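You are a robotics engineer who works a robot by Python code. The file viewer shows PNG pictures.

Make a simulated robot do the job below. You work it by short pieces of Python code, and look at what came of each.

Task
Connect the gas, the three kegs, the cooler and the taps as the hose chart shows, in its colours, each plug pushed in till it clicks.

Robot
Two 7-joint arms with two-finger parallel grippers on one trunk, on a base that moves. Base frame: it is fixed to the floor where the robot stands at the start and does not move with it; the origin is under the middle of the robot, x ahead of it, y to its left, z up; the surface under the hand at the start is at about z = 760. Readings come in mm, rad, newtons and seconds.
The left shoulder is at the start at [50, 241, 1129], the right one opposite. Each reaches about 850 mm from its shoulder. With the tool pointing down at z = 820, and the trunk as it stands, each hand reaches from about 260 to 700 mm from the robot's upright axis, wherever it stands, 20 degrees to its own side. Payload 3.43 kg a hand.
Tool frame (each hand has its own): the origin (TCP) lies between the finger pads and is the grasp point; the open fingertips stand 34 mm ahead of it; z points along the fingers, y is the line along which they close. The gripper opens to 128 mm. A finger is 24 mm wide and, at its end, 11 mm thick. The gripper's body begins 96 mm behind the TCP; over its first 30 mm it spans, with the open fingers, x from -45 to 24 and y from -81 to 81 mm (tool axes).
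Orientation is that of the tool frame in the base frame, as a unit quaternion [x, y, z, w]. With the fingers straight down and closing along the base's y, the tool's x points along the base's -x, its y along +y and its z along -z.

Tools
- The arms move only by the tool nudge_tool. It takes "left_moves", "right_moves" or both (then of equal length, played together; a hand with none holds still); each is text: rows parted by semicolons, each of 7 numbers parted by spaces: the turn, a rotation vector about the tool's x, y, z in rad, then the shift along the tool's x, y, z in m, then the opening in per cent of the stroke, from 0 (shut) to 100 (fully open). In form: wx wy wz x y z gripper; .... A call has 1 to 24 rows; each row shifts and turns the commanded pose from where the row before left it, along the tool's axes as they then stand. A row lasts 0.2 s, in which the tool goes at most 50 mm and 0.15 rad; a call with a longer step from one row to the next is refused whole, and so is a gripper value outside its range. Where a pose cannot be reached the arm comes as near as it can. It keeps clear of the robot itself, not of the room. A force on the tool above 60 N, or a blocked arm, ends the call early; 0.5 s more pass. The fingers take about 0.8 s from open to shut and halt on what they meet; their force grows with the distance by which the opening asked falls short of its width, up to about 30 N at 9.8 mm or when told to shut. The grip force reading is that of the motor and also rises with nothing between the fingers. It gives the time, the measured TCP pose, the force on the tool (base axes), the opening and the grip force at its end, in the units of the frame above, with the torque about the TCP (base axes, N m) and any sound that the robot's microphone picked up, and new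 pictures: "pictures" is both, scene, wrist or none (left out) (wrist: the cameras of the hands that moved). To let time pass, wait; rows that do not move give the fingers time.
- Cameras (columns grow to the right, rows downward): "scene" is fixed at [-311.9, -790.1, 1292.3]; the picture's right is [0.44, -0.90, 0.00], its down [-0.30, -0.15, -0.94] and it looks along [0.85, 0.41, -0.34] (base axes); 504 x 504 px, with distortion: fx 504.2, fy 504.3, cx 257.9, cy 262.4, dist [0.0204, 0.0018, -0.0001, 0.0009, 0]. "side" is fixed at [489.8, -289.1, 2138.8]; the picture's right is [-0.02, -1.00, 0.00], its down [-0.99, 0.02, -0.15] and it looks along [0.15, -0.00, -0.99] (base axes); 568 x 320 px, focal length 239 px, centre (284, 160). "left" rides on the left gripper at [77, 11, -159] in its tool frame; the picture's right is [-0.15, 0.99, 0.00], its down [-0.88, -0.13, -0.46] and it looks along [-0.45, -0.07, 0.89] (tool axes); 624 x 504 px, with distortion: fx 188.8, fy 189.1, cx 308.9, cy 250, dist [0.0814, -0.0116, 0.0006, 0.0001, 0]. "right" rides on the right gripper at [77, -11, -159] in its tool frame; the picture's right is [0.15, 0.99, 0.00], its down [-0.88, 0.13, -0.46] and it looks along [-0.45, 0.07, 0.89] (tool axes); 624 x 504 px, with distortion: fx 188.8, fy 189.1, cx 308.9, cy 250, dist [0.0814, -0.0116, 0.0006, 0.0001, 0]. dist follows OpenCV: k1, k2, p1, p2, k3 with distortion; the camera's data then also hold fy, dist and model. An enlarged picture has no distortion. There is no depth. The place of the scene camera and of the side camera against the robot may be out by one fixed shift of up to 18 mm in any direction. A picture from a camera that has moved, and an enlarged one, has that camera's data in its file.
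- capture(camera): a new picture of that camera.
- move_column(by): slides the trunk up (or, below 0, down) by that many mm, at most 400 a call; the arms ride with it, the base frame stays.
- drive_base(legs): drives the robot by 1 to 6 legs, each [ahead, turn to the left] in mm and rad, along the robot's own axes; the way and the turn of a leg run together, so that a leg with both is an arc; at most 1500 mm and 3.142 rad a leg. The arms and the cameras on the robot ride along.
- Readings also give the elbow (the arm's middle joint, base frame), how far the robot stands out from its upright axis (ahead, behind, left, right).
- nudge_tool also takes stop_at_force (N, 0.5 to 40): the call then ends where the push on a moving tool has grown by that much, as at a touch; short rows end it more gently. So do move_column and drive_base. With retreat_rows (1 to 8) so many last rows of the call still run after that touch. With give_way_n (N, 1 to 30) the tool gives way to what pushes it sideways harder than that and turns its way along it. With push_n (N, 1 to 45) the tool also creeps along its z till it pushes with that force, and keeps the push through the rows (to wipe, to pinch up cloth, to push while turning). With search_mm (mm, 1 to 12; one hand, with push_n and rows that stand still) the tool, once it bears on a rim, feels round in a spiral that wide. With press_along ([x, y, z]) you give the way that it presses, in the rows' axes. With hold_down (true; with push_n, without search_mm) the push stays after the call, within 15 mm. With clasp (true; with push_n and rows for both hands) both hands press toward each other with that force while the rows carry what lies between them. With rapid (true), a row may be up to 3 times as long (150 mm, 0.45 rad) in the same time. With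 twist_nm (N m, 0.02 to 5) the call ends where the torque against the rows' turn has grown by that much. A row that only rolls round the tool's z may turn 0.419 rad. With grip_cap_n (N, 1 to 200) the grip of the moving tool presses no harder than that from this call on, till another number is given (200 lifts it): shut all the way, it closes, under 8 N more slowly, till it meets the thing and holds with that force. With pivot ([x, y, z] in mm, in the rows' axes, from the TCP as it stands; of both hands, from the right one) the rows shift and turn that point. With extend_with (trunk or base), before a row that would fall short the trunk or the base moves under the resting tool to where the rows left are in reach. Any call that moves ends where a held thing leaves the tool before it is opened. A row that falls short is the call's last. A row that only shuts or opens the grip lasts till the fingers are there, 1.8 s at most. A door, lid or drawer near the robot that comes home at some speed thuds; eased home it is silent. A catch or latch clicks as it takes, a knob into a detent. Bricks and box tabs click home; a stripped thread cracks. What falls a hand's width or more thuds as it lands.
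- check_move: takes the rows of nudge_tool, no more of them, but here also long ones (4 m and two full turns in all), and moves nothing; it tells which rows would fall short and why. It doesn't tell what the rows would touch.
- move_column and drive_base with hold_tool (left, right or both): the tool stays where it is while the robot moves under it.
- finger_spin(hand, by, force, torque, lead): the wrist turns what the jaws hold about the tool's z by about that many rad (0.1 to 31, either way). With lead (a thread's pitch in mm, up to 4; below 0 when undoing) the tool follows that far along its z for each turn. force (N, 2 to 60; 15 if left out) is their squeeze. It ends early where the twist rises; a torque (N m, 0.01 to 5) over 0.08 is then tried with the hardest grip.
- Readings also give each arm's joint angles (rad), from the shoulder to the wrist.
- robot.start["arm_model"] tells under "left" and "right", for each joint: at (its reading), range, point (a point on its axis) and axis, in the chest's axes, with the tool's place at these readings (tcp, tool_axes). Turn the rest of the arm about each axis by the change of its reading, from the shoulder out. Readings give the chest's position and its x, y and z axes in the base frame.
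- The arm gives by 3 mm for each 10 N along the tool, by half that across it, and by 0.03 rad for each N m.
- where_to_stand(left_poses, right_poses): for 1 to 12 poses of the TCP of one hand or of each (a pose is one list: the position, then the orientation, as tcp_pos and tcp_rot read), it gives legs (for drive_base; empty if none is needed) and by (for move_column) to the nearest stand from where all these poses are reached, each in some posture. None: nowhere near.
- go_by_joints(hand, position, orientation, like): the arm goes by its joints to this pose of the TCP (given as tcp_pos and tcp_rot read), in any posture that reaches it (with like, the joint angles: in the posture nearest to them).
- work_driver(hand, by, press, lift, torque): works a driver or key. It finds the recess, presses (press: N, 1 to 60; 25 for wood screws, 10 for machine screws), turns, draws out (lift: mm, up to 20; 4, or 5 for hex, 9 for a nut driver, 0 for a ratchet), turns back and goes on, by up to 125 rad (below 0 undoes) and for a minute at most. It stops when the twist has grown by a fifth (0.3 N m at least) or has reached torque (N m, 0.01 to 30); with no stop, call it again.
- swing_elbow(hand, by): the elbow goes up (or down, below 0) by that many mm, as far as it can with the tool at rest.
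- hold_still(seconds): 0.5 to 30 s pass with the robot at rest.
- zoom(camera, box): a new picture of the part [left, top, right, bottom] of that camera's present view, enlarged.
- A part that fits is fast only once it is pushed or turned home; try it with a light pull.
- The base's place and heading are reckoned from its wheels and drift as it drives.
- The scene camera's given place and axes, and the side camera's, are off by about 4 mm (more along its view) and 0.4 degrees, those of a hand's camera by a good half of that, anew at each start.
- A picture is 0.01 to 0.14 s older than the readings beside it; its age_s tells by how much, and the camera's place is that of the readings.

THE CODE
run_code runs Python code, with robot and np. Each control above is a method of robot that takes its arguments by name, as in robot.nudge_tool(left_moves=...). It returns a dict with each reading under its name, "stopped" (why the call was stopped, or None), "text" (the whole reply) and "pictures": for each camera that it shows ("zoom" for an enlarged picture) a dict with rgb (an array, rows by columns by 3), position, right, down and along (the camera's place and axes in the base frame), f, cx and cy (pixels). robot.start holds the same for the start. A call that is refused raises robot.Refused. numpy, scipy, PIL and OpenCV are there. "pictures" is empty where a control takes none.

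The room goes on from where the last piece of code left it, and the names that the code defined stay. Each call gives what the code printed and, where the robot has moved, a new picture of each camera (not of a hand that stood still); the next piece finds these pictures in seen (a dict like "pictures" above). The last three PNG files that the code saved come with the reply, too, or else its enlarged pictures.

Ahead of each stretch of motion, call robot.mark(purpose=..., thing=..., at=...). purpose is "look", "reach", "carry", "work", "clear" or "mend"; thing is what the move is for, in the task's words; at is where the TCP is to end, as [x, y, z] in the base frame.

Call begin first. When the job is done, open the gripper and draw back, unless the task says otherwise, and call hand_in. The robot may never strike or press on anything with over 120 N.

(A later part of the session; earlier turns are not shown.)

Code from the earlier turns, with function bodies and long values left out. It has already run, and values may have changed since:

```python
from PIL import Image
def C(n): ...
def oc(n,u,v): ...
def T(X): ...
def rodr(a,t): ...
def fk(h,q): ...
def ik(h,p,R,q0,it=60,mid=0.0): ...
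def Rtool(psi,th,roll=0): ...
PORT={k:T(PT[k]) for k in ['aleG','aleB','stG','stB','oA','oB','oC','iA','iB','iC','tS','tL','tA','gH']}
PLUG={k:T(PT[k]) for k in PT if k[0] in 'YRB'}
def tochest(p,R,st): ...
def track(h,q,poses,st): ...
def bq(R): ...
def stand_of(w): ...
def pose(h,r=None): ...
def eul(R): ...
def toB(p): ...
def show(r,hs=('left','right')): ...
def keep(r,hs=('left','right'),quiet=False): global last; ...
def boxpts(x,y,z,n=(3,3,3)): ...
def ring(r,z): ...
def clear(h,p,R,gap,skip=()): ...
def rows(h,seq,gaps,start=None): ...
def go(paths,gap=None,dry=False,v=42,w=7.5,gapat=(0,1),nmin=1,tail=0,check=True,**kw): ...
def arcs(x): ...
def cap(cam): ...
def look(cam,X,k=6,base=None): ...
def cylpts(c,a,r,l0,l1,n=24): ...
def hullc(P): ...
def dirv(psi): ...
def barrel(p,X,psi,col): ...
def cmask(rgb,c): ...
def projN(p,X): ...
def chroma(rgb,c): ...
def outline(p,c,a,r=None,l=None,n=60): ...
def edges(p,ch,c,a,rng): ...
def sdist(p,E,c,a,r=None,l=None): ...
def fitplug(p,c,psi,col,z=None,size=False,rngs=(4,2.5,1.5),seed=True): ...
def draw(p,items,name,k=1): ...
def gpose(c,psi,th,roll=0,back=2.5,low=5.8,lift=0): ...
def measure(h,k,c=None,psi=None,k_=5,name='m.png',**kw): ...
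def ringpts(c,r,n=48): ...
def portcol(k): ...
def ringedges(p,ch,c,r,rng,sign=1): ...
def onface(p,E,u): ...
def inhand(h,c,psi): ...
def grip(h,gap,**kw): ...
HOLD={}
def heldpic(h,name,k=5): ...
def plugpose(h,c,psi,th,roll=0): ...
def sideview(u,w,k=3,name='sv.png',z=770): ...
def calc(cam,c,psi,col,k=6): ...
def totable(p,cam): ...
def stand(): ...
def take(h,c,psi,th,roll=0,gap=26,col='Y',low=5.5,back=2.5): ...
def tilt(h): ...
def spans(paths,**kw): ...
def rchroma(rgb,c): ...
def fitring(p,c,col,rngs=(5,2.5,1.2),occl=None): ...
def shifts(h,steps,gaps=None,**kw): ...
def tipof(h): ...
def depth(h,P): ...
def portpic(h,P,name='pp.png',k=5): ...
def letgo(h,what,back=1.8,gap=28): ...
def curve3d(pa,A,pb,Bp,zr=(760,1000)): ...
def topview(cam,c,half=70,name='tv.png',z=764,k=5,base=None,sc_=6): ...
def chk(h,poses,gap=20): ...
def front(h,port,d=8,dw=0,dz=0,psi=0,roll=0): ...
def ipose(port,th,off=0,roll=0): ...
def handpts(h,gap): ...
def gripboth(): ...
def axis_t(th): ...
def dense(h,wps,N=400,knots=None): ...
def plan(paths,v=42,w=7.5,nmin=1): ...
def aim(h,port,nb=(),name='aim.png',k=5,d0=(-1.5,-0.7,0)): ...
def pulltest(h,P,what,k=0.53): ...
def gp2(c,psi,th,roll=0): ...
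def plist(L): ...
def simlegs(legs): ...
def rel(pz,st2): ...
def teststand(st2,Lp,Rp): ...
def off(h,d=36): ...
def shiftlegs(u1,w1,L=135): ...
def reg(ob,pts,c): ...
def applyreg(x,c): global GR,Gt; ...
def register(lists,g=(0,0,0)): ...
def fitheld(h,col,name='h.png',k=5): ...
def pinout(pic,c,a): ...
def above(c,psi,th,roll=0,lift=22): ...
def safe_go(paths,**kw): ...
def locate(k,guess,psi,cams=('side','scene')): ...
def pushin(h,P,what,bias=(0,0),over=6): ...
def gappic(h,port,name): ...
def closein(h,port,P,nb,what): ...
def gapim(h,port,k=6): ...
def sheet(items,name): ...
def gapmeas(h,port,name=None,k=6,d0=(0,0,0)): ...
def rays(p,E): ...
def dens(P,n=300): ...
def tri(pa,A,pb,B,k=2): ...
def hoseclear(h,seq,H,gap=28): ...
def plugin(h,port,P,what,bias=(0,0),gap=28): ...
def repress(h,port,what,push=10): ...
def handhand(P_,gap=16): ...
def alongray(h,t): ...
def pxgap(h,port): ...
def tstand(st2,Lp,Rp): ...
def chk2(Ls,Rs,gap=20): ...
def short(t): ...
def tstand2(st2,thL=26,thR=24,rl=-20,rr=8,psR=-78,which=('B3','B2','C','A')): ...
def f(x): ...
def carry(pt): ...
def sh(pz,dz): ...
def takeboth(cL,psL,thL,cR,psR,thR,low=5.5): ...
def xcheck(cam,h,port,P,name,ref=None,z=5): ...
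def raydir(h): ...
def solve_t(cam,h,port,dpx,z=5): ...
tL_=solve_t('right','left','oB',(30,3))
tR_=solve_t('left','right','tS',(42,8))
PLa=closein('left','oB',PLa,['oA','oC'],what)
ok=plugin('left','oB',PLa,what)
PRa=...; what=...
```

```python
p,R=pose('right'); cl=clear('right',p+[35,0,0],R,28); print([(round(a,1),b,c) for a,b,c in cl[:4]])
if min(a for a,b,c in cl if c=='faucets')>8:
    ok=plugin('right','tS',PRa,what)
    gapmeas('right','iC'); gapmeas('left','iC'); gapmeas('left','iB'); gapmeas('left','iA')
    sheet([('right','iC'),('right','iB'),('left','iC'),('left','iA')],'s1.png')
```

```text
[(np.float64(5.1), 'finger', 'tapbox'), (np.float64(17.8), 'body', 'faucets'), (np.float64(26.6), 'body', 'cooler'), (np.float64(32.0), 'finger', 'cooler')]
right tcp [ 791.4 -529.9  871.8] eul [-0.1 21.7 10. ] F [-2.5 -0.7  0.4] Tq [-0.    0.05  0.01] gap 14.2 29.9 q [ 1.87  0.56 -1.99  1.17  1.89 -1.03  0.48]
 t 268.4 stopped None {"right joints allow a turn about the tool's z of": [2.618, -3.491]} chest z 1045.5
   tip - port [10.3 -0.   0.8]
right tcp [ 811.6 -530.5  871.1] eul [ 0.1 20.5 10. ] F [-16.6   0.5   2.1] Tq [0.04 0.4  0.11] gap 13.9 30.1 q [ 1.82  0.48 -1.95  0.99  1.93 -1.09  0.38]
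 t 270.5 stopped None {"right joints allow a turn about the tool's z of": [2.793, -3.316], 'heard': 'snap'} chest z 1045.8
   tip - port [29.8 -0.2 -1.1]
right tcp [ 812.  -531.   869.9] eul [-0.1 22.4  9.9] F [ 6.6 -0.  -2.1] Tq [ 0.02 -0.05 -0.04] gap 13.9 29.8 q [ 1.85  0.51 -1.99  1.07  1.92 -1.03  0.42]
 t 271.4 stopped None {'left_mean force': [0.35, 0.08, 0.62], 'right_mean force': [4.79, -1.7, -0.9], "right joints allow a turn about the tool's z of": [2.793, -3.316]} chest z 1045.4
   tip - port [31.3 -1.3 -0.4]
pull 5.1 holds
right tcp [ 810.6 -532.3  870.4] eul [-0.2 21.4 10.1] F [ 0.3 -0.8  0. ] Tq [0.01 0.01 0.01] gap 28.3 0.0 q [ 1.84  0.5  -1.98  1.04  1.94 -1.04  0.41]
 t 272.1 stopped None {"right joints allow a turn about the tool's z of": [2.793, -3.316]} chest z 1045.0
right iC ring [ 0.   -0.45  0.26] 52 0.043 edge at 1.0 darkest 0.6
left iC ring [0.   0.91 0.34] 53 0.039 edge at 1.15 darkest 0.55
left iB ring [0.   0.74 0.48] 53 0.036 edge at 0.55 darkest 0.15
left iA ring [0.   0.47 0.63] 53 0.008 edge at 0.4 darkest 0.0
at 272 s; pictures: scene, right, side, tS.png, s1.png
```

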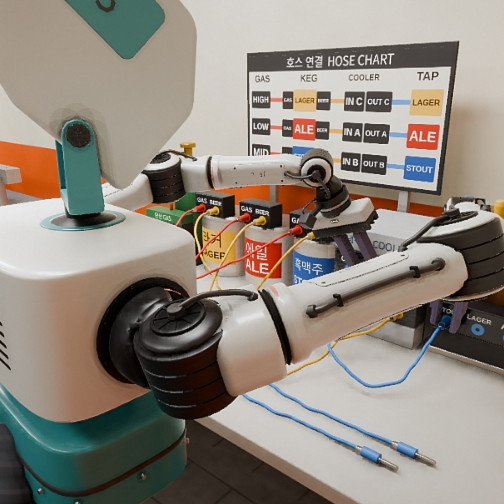

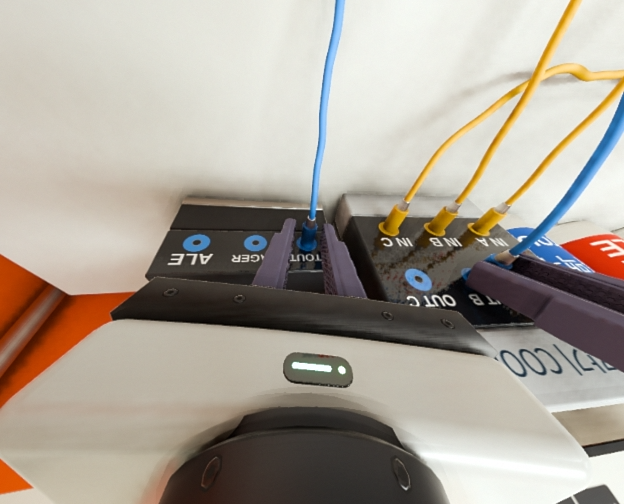

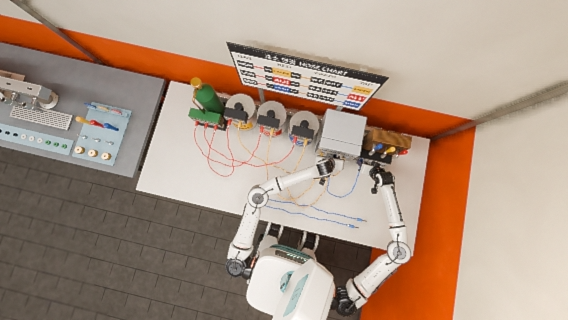

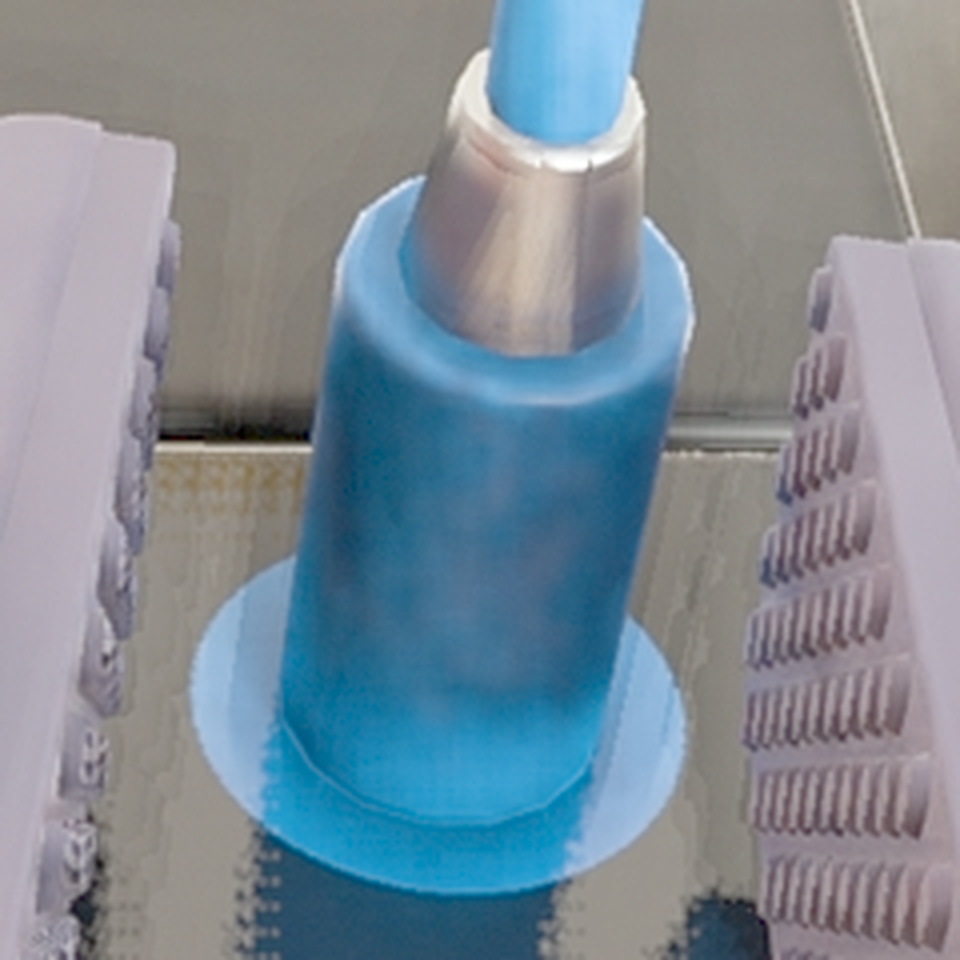

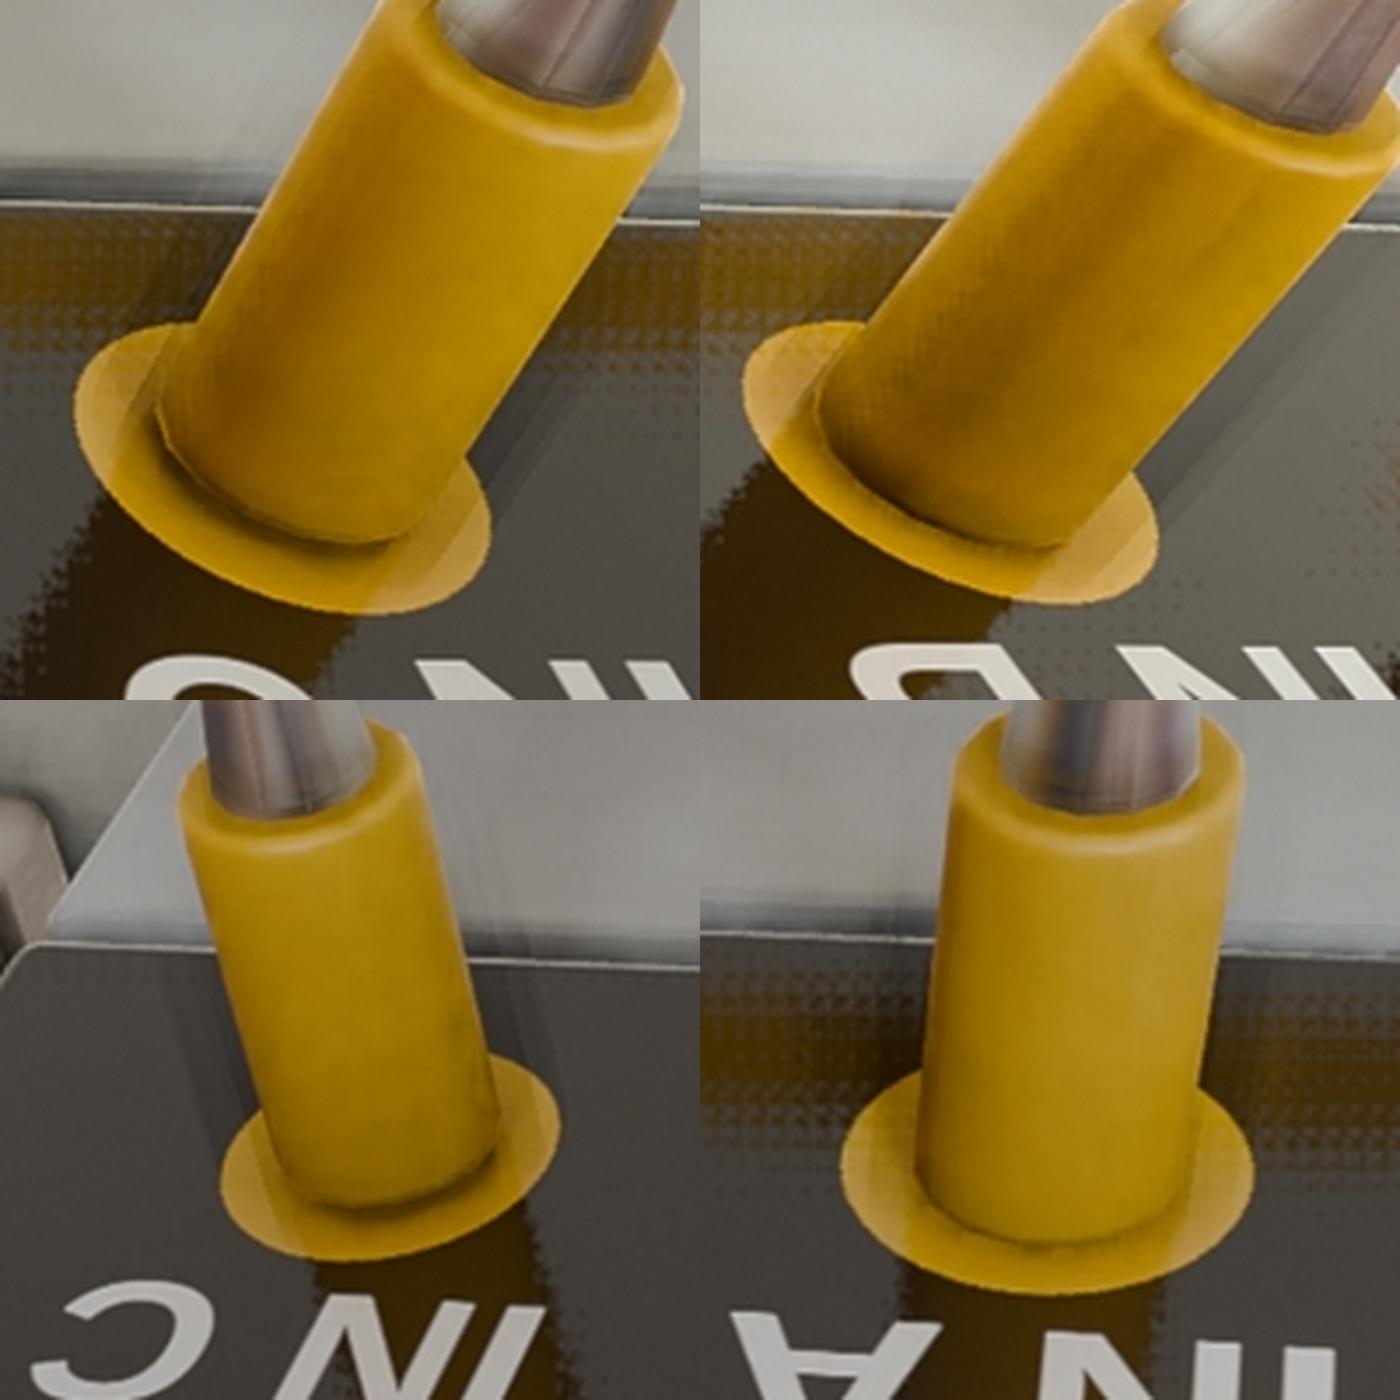

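```python
p,R=pose('right'); pC,RC=ipose('iC',22,0.7,5); pC=pC+[0,-0.3,0.2]
Rp=[(p-28*R[:,2]+[-12,0,0],R),(pC-28*RC[:,2]+[-3,0,0],RC),(pC,RC)]
Lp=[off('left'),(np.array([665,-240,985.]),Rtool(36,22,-8)),above(PLUG['B2L'],90,22,lift=24)]
paths={'left':Lp,'right':Rp}; P_=plan(paths); print(handhand(P_,28))
print(np.c_[np.array([q[0] for q in P_['right']]),np.array([q[0] for q in P_['left']])].round())
print([ [(round(a),b,c) for a,b,c in clear('right',*q,28) if b!='finger'][0] for q in P_['right']])
r=go(paths,dry=True,gap={'left':25})
```

```text
[102. 112. 103.  94.  84.  76.  85. 107. 132. 160. 188. 209. 225. 246. 267. 279.]
[[ 799. -535.  885.  784. -356.  949.]
 [ 786. -533.  896.  761. -341.  969.]
 [ 782. -506.  895.  737. -318.  977.]
 [ 781. -481.  894.  719. -299.  981.]
 [ 780. -459.  893.  702. -281.  983.]
 [ 779. -442.  891.  685. -261.  984.]
 [ 779. -434.  890.  664. -239.  985.]
 [ 779. -433.  888.  640. -214.  981.]
 [ 780. -433.  885.  616. -188.  969.]
 [ 781. -433.  882.  591. -161.  952.]
 [ 782. -432.  879.  567. -135.  930.]
 [ 784. -432.  875.  545. -109.  907.]
 [ 786. -432.  872.  523.  -85.  882.]
 [ 789. -432.  869.  501.  -61.  856.]
 [ 791. -432.  866.  483.  -41.  834.]
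 [ 792. -432.  864.  474.  -30.  822.]]
[(30, 'body', 'faucets'), (43, 'body', 'faucets'), (46, 'body', 'cooler'), (35, 'body', 'cooler'), (36, 'body', 'cooler'), (37, 'body', 'cooler'), (37, 'body', 'cooler'), (37, 'body', 'cooler'), (36, 'body', 'cooler'), (35, 'body', 'cooler'), (33, 'body', 'cooler'), (32, 'body', 'cooler'), (29, 'body', 'cooler'), (27, 'body', 'cooler'), (25, 'body', 'cooler'), (24, 'body', 'cooler')]
left 16 rows; least clearance 13.5 ('finger', 'cooler', 0) lowest fingertip 785.5
right 16 rows; least clearance 5.5 ('finger', 'cooler', 15) lowest fingertip 826.5
check: every row is in reach
at 272 s; pictures: scene, side
```

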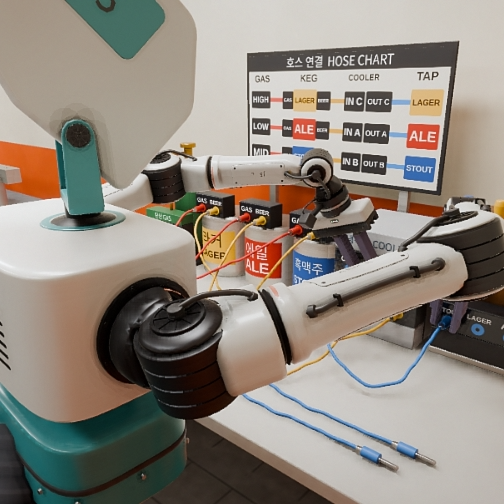

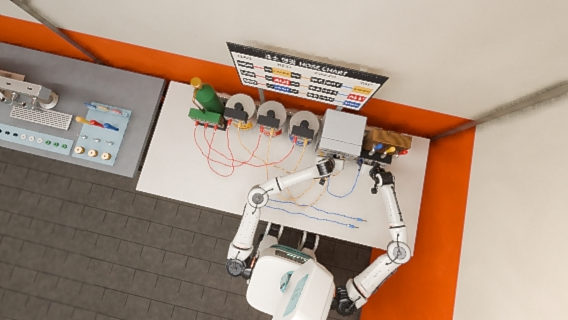

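```python
robot.mark(purpose='reach',thing='IN C plug to press fully home; second blue hose, left plug',at=toB(pC))
r=go(paths,check=False,gap={'left':25})
gappic('right','iC','g1.png')
cL,psiL=measure('left','B2L',psi=90,name='mL.png')
```

```text
left 16 rows; least clearance 13.5 ('finger', 'cooler', 0) lowest fingertip 785.5
right 16 rows; least clearance 5.5 ('finger', 'cooler', 15) lowest fingertip 826.5
left tcp [476.  -28.2 822.3] eul [89.8 22.6 -0.1] F [-0.3  1.   0.5] Tq [-0.02  0.01  0.  ] gap 25.3 0.1 q [ 2.07  0.78 -2.12  2.37 -1.45  1.59 -0.01]
right tcp [ 792.1 -431.   863.3] eul [ 0.2 22.3  5. ] F [-0.2  0.1  0.2] Tq [-0.01 -0.03  0.01] gap 28.3 0.1 q [ 1.9   0.33 -2.04  1.2   1.8  -1.01  0.74]
 t 276.2 stopped None {"left joints allow a turn about the tool's z of": [2.967, -2.967], "right joints allow a turn about the tool's z of": [2.443, -3.665]} chest z 1046.2
B2L left [473.  -13.3 767.5] psi 90.6 vs [-1.  2.  0.] 52 0.46
at 276 s; pictures: scene, right, left, side, g1.png, mL.png
```

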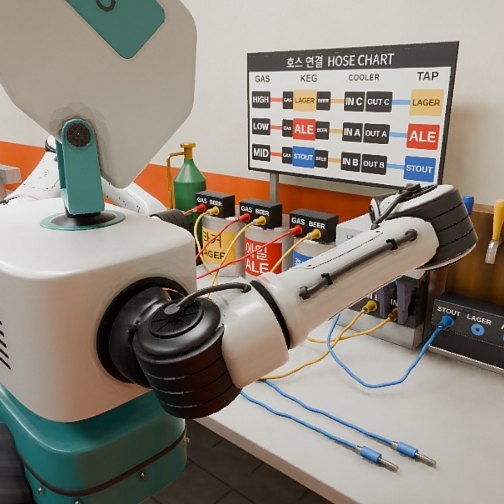

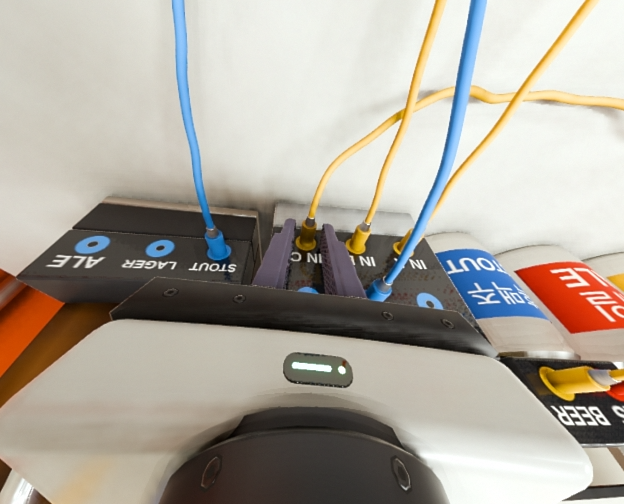

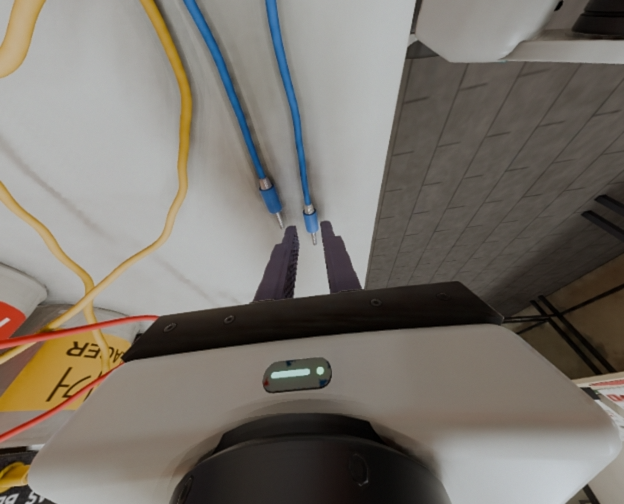

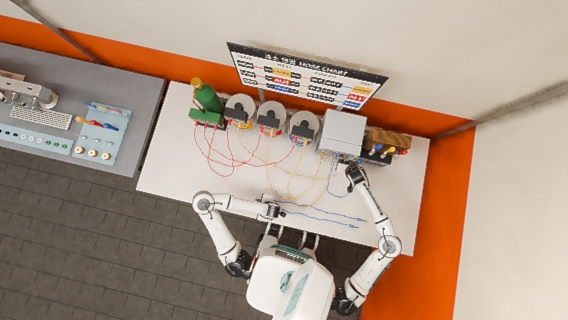

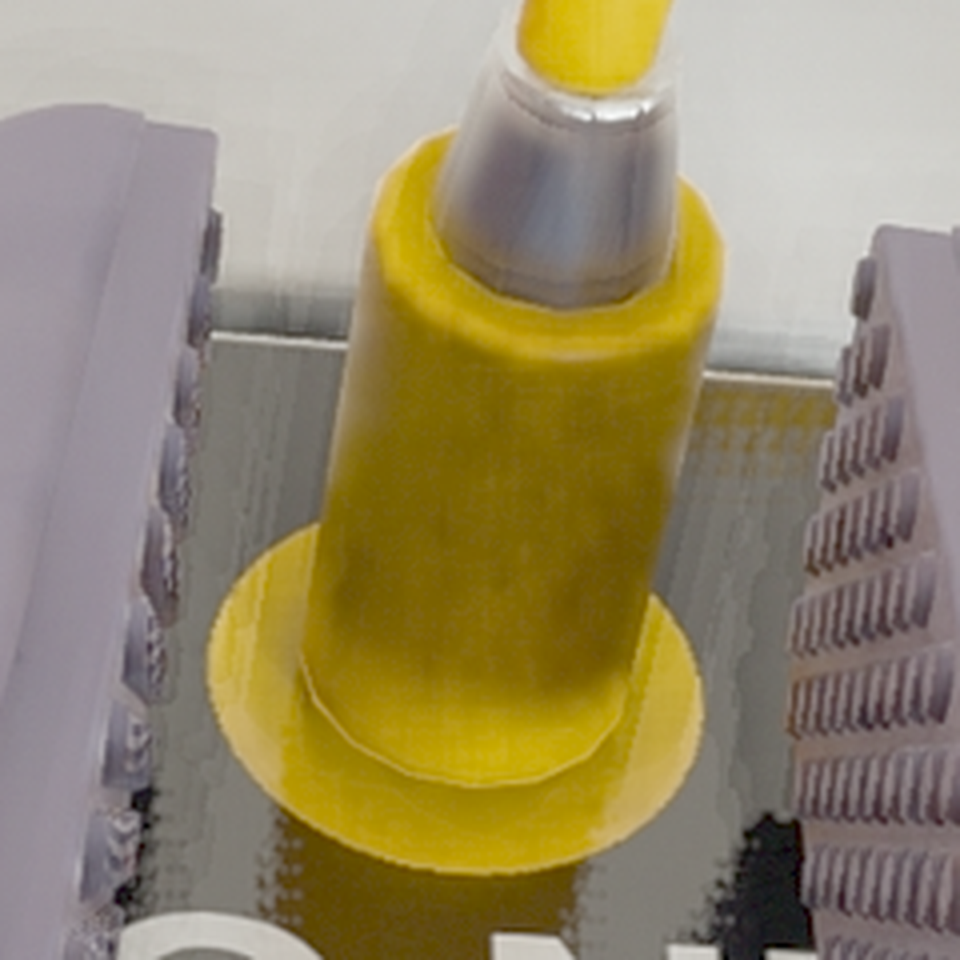

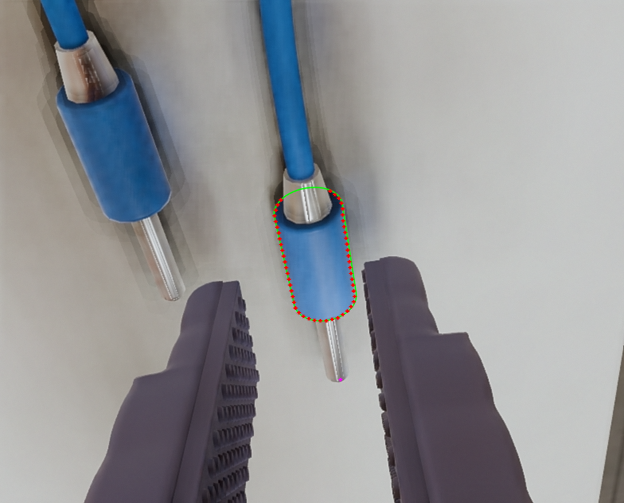

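```python
r=repress('right','iC','yellow hose plug in IN C, pressed fully home')
gapmeas('right','iC'); pxgap('right','iC')
Rp=[off('right'),(np.array([660,-490,935.]),Rtool(-34,22,2)),above(PLUG['B2R'],-89,22,lift=24)]
robot.mark(purpose='reach',thing='second blue hose, both plugs',at=toB(gpose(PLUG['B2R'],-89,22)[0]))
r=safe_go({'right':Rp},gap={'right':26})
if r is not None and not r['stopped']:
    cR,psiR=measure('right','B2R',psi=-90,name='mR.png'); cL,psiL=measure('left','B2L',psi=90,name='mL.png')
```

```text
right tcp [ 792.1 -431.2  863.4] eul [ 0.1 22.3  5.1] F [-0.1 -0.2  0.5] Tq [ 0.02  0.01 -0.02] gap 14.9 30.1 q [ 1.9   0.33 -2.04  1.2   1.8  -1.01  0.75]
 t 277.0 stopped None {'left_mean force': [0.05, -0.28, 0.14], 'right_mean force': [-0.32, 0.22, 0.15], "right joints allow a turn about the tool's z of": [2.443, -3.665]} chest z 1046.2
right tcp [ 794.3 -431.3  864.7] eul [ 0.  21.5  4.9] F [-17.9  -1.    3.7] Tq [-0.06  0.26 -0.04] gap 14.8 30.2 q [ 1.88  0.31 -2.02  1.15  1.82 -1.04  0.71]
 t 278.0 stopped None {"right joints allow a turn about the tool's z of": [2.443, -3.665]} chest z 1045.3
heard None
right tcp [ 794.7 -430.1  862.9] eul [ 0.2 22.3  4.9] F [-1.1  0.6 -0.2] Tq [0.01 0.01 0.01] gap 28.4 0.2 q [ 1.89  0.32 -2.03  1.18  1.79 -1.02  0.74]
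 t 279.1 stopped None {"right joints allow a turn about the tool's z of": [2.443, -3.665]} chest z 1045.6
right iC ring [ 0.    0.51 -0.4 ] 52 0.087 edge at -0.4 darkest -0.85
right iC [76. 83. 90. 98.]
right 15 rows; least clearance 10.4 ('finger', 'cooler', 0) lowest fingertip 785.5
check: every row is in reach
right 15 rows; least clearance 10.4 ('finger', 'cooler', 0) lowest fingertip 785.5
right tcp [ 474.4 -546.9  819.8] eul [-89.3  21.7   0.1] F [ 0.1 -0.2  0.7] Tq [ 0.   -0.01  0.01] gap 25.6 0.2 q [ 2.18  0.67 -2.27  2.26  1.67 -1.44  2.86]
 t 282.8 stopped None {"right joints allow a turn about the tool's z of": [0.175, -5.76]} chest z 1046.5
B2R right [ 473.3 -559.9  767.5] psi -90.3 vs [-1.6 -0.5  0. ] 51 0.6
B2L left [472.2 -14.1 767.5] psi 90.3 vs [-1.8  1.2  0. ] 52 0.47
at 283 s; pictures: scene, right, side, g1.png, mR.png, mL.png
```

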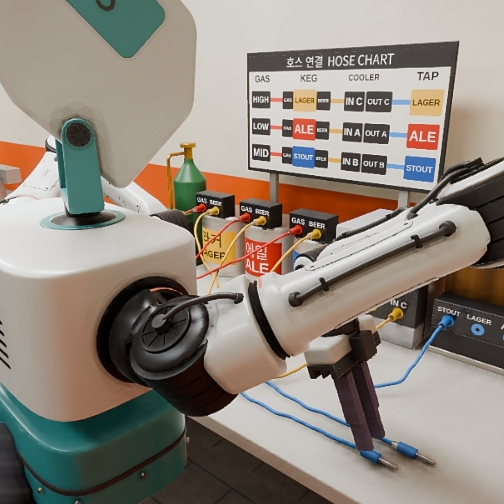

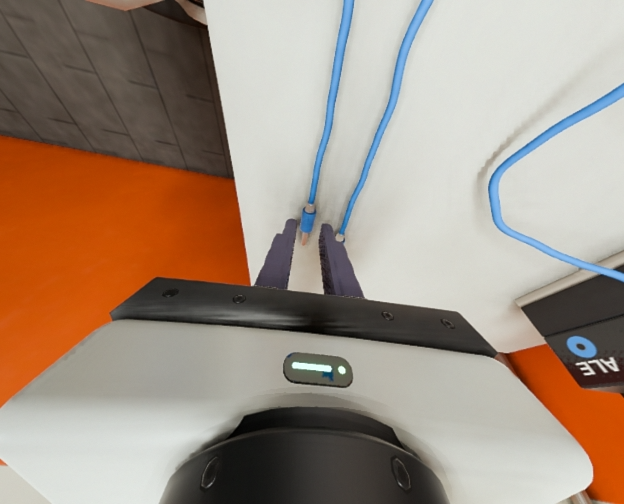

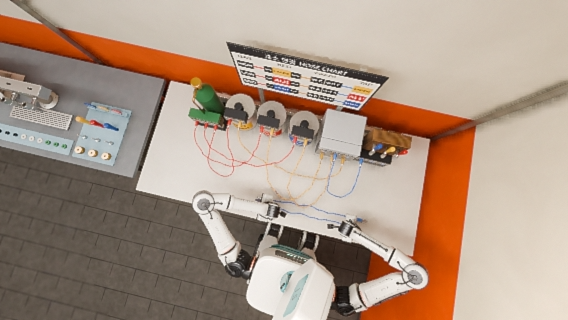

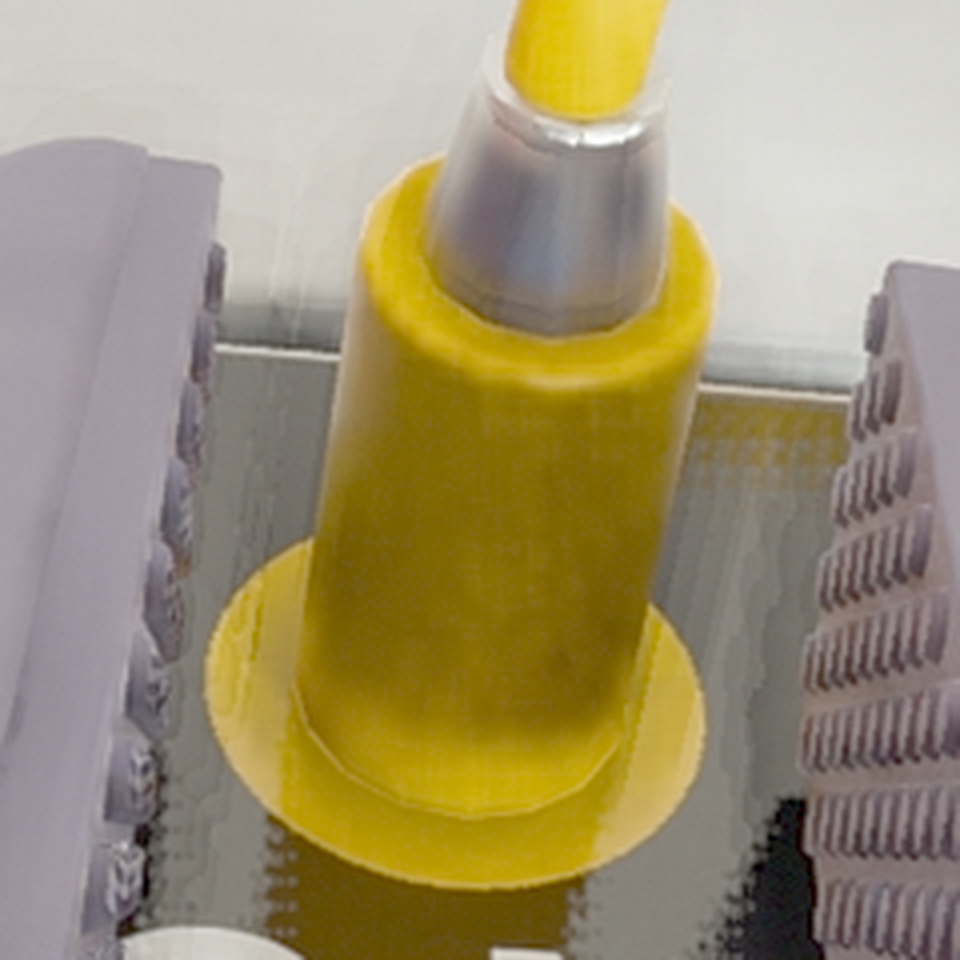

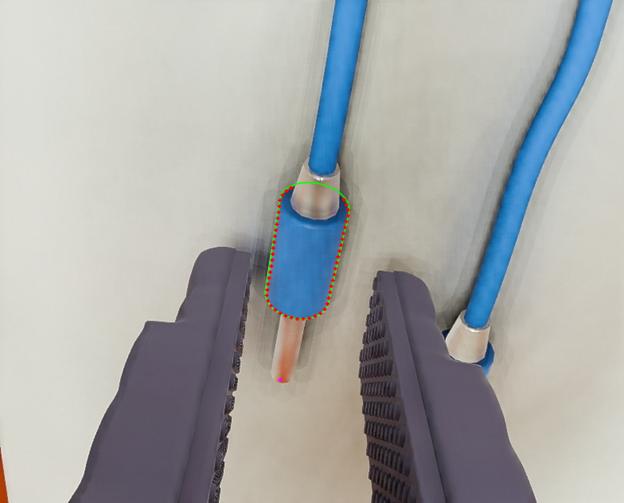

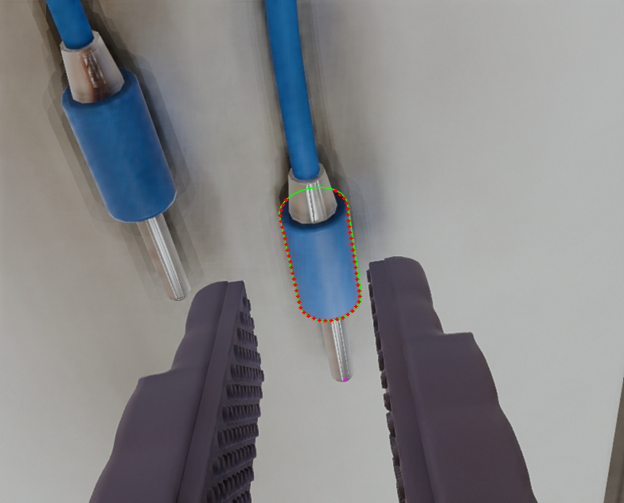

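```python
ok=takeboth(cL+[0.4,-0.3,0],psiL,22,cR+[0.4,0,0],-89,22)
if ok:
    Lp=[plugpose('left',(492,-60,875),80,22),plugpose('left',(600,-265,968),42,22,-8),plugpose('left',(722,-412,935),7,22,-16),front('left','oC',9,roll=-18)]
    Rp=[plugpose('right',(495,-565,875),-78,22),plugpose('right',(605,-610,930),-40,22,2),plugpose('right',(745,-588,868),-6,22,6),front('right','tL',9,roll=7)]
    paths={'left':Lp,'right':Rp}; spans(paths,v=38); P_=plan(paths,v=38); print(handhand(P_))
    r=go(paths,dry=True,v=38)
```

```text
left 5 rows; least clearance 117.9 ('body', 'table', 3) lowest fingertip 761.8
right 5 rows; least clearance 117.9 ('body', 'table', 3) lowest fingertip 761.8
check: every row is in reach
left 5 rows; least clearance 117.9 ('body', 'table', 3) lowest fingertip 761.8
right 5 rows; least clearance 117.9 ('body', 'table', 3) lowest fingertip 761.8
left tcp [474.5 -30.9 796.4] eul [90.4 21.9  0.1] F [ 0.5 -0.1  0.1] Tq [-0.01 -0.01  0.02] gap 25.3 0.1 q [ 2.01  0.77 -2.16  2.37 -1.53  1.54  0.03]
right tcp [ 473.2 -545.5  798.3] eul [-88.6  22.4  -0.1] F [ 0.1 -0.4  0.2] Tq [-0.01 -0.03  0.02] gap 26.2 0.1 q [ 2.06  0.69 -2.22  2.26  1.58 -1.47  2.9 ]
 t 284.0 stopped None {"left joints allow a turn about the tool's z of": [2.967, -2.967], "right joints allow a turn about the tool's z of": [0.0, -5.76]} chest z 1046.4
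left miss [ 1.7 -1.7 -1.4]
right miss [-0.2 -0.3  0.5]
left tcp [474.5 -30.9 796.5] eul [90.6 22.  -0. ] F [ 0.5 -0.1  0. ] Tq [ 0.    0.03 -0.01] gap 14.6 29.8 q [ 2.01  0.77 -2.16  2.37 -1.53  1.54  0.03]
right tcp [ 473.2 -545.5  798.2] eul [-88.6  22.4  -0.1] F [ 0.2 -0.3 -0.3] Tq [0.01 0.   0.03] gap 14.1 30.4 q [ 2.06  0.69 -2.22  2.26  1.58 -1.47  2.9 ]
 t 285.0 stopped None {'left_mean force': [0.0, -0.3, 0.01], 'right_mean force': [0.14, 0.15, 0.16], "left joints allow a turn about the tool's z of": [2.967, -2.967], "right joints allow a turn about the tool's z of": [0.0, -5.76]} chest z 1046.4
left in hand [-4.51  0.   34.54] shift [2.36] 8 finger to face 7.3
right in hand [ 0.12  0.   32.66] shift [-2.63] 8 finger to face 2.3
span [541. 534. 522. 505. 486. 465. 444. 421. 396. 367. 335. 300. 265. 233. 204. 185. 173. 169.]
[170. 163. 152. 139. 127. 118. 114. 112. 114. 117. 121. 123. 104.  91.  83.  83.  84.  85.]
left 18 rows; least clearance 46.3 ('finger', 'cooler', 17) lowest fingertip 776.2
right 18 rows; least clearance 41.3 ('finger', 'tapbox', 17) lowest fingertip 778.7
check: every row is in reach
at 285 s; pictures: scene, right, left, side, h_left.png, h_right.png
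```

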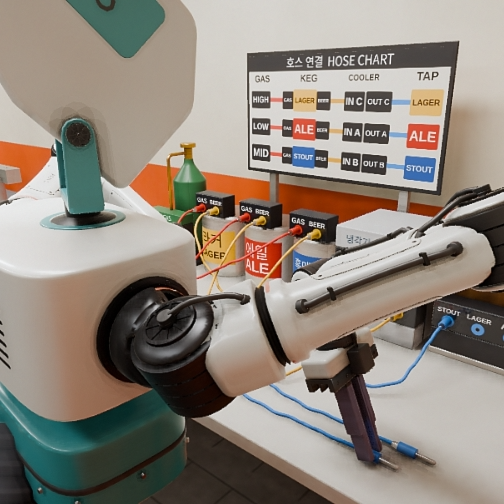

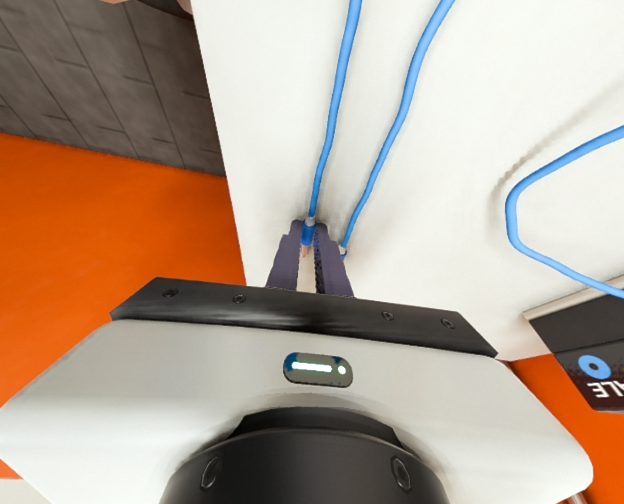

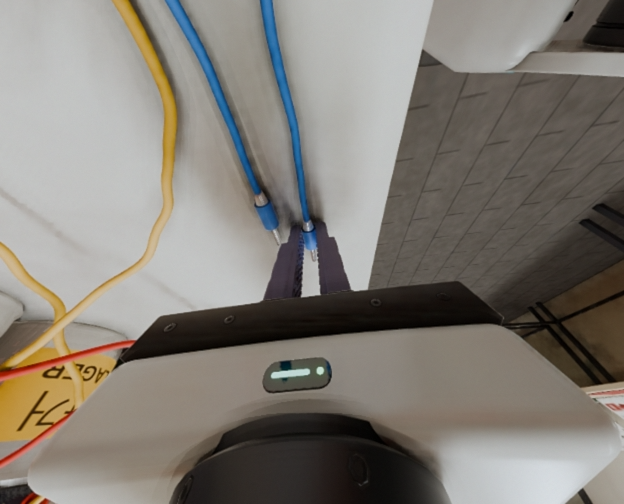

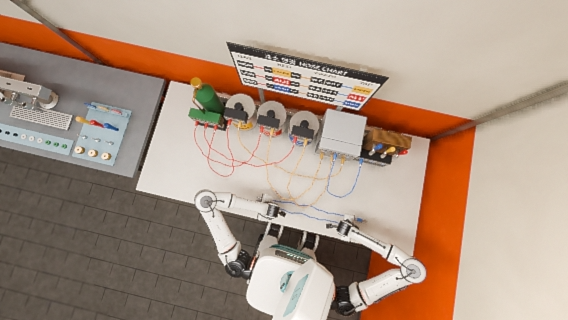

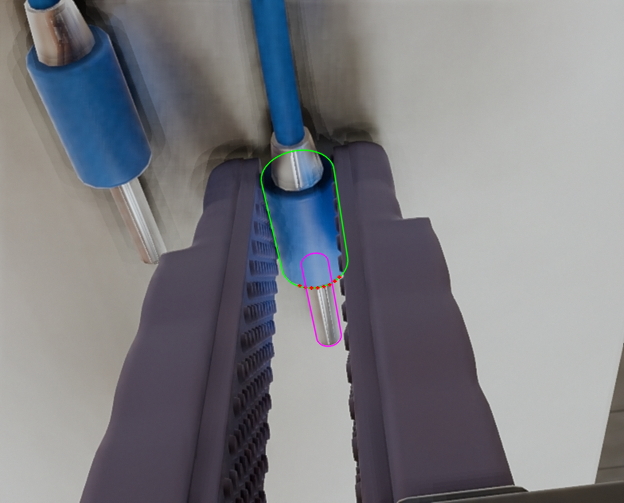

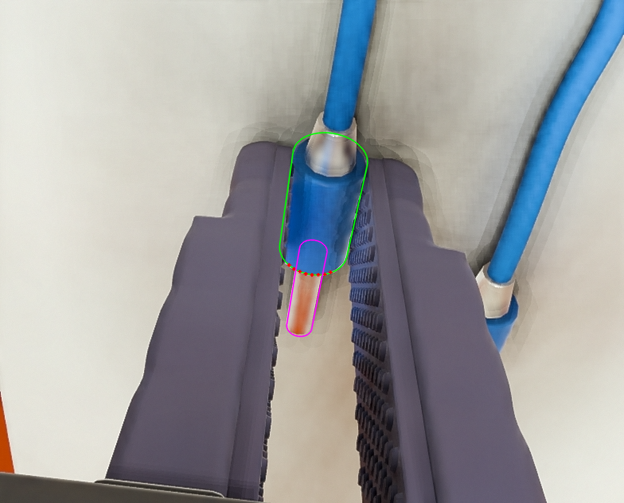

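```python
alongray('right',2.6); alongray('left',-1.0)
Lp[-1]=front('left','oC',9,roll=-18); Rp[-1]=front('right','tL',9,roll=7); paths={'left':Lp,'right':Rp}
robot.mark(purpose='carry',thing='second blue hose to OUT C and tap LAGER',at=toB(Rp[-1][0]))
r=go(paths,check=False,v=38)
if not r['stopped']:
    PLa=aim('left','oC',['oA'],'a_left.png',d0=(0,0,0))
    PRa=aim('right','tL',['tA'],'a_right.png',d0=(0,0,0))
    xcheck('right','left','oC',PLa,'sc.png'); xcheck('left','right','tL',PRa,'sc2.png')
    a_=Image.open('a_left.png').crop((300,100,1000,800)); b_=Image.open('a_right.png').crop((300,100,1000,800)); W=Image.new('RGB',(1400,700)); W.paste(a_,(0,0)); W.paste(b_,(700,0)); W.save('both.png')
```

```text
hold [-1.02  0.   34.99]
hold [-4.05  0.   33.65]
left 18 rows; least clearance 45.5 ('finger', 'cooler', 17) lowest fingertip 776.2
right 18 rows; least clearance 43.2 ('finger', 'tapbox', 17) lowest fingertip 778.7
left tcp [ 749.8 -418.3  935.5] eul [ -0.   22.  -18.3] F [ 0.1  0.9 -0.7] Tq [ 0.01 -0.01  0.  ] gap 14.6 29.4 q [ 1.82 -0.04 -1.66  1.02 -1.55  1.19 -1.89]
right tcp [ 774.4 -587.4  871.7] eul [-0.1 22.   7.1] F [-0.4  0.3  0.5] Tq [ 0.    0.   -0.02] gap 14.1 29.3 q [ 1.84  0.7  -1.9   1.24  1.77 -1.09  0.44]
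 t 289.2 stopped None {"left joints allow a turn about the tool's z of": [1.047, -4.887], "right joints allow a turn about the tool's z of": [2.618, -3.316]} chest z 1046.2
  oC by size [-2.08  0.63  2.73] 40 0.023
  oA by size [-0.24 -0.99  1.69] 50 0.031
left oC offset [ 1.22 -0.55  0.54] [ 0.028  0.001 -0.   ] | tip-port [-12.56   1.77   2.92] axis [ 1.    -0.001 -0.   ]
  tL by size [ 0.95  0.71 -1.83] 43 0.013
  tA by size [ 0.34  0.66 -1.29] 72 0.034
right tL offset [ 0.53  0.62 -1.51] [ 0.002 -0.001  0.001] | tip-port [-9.05 -0.95  2.51] axis [ 1.    -0.002 -0.   ]
right ring [ 0.    1.28 -1.86] 12.12
left ring [ 0.   -0.98  1.29] 12.11
at 290 s; pictures: scene, right, left, side, sc.png, sc2.png, both.png
```

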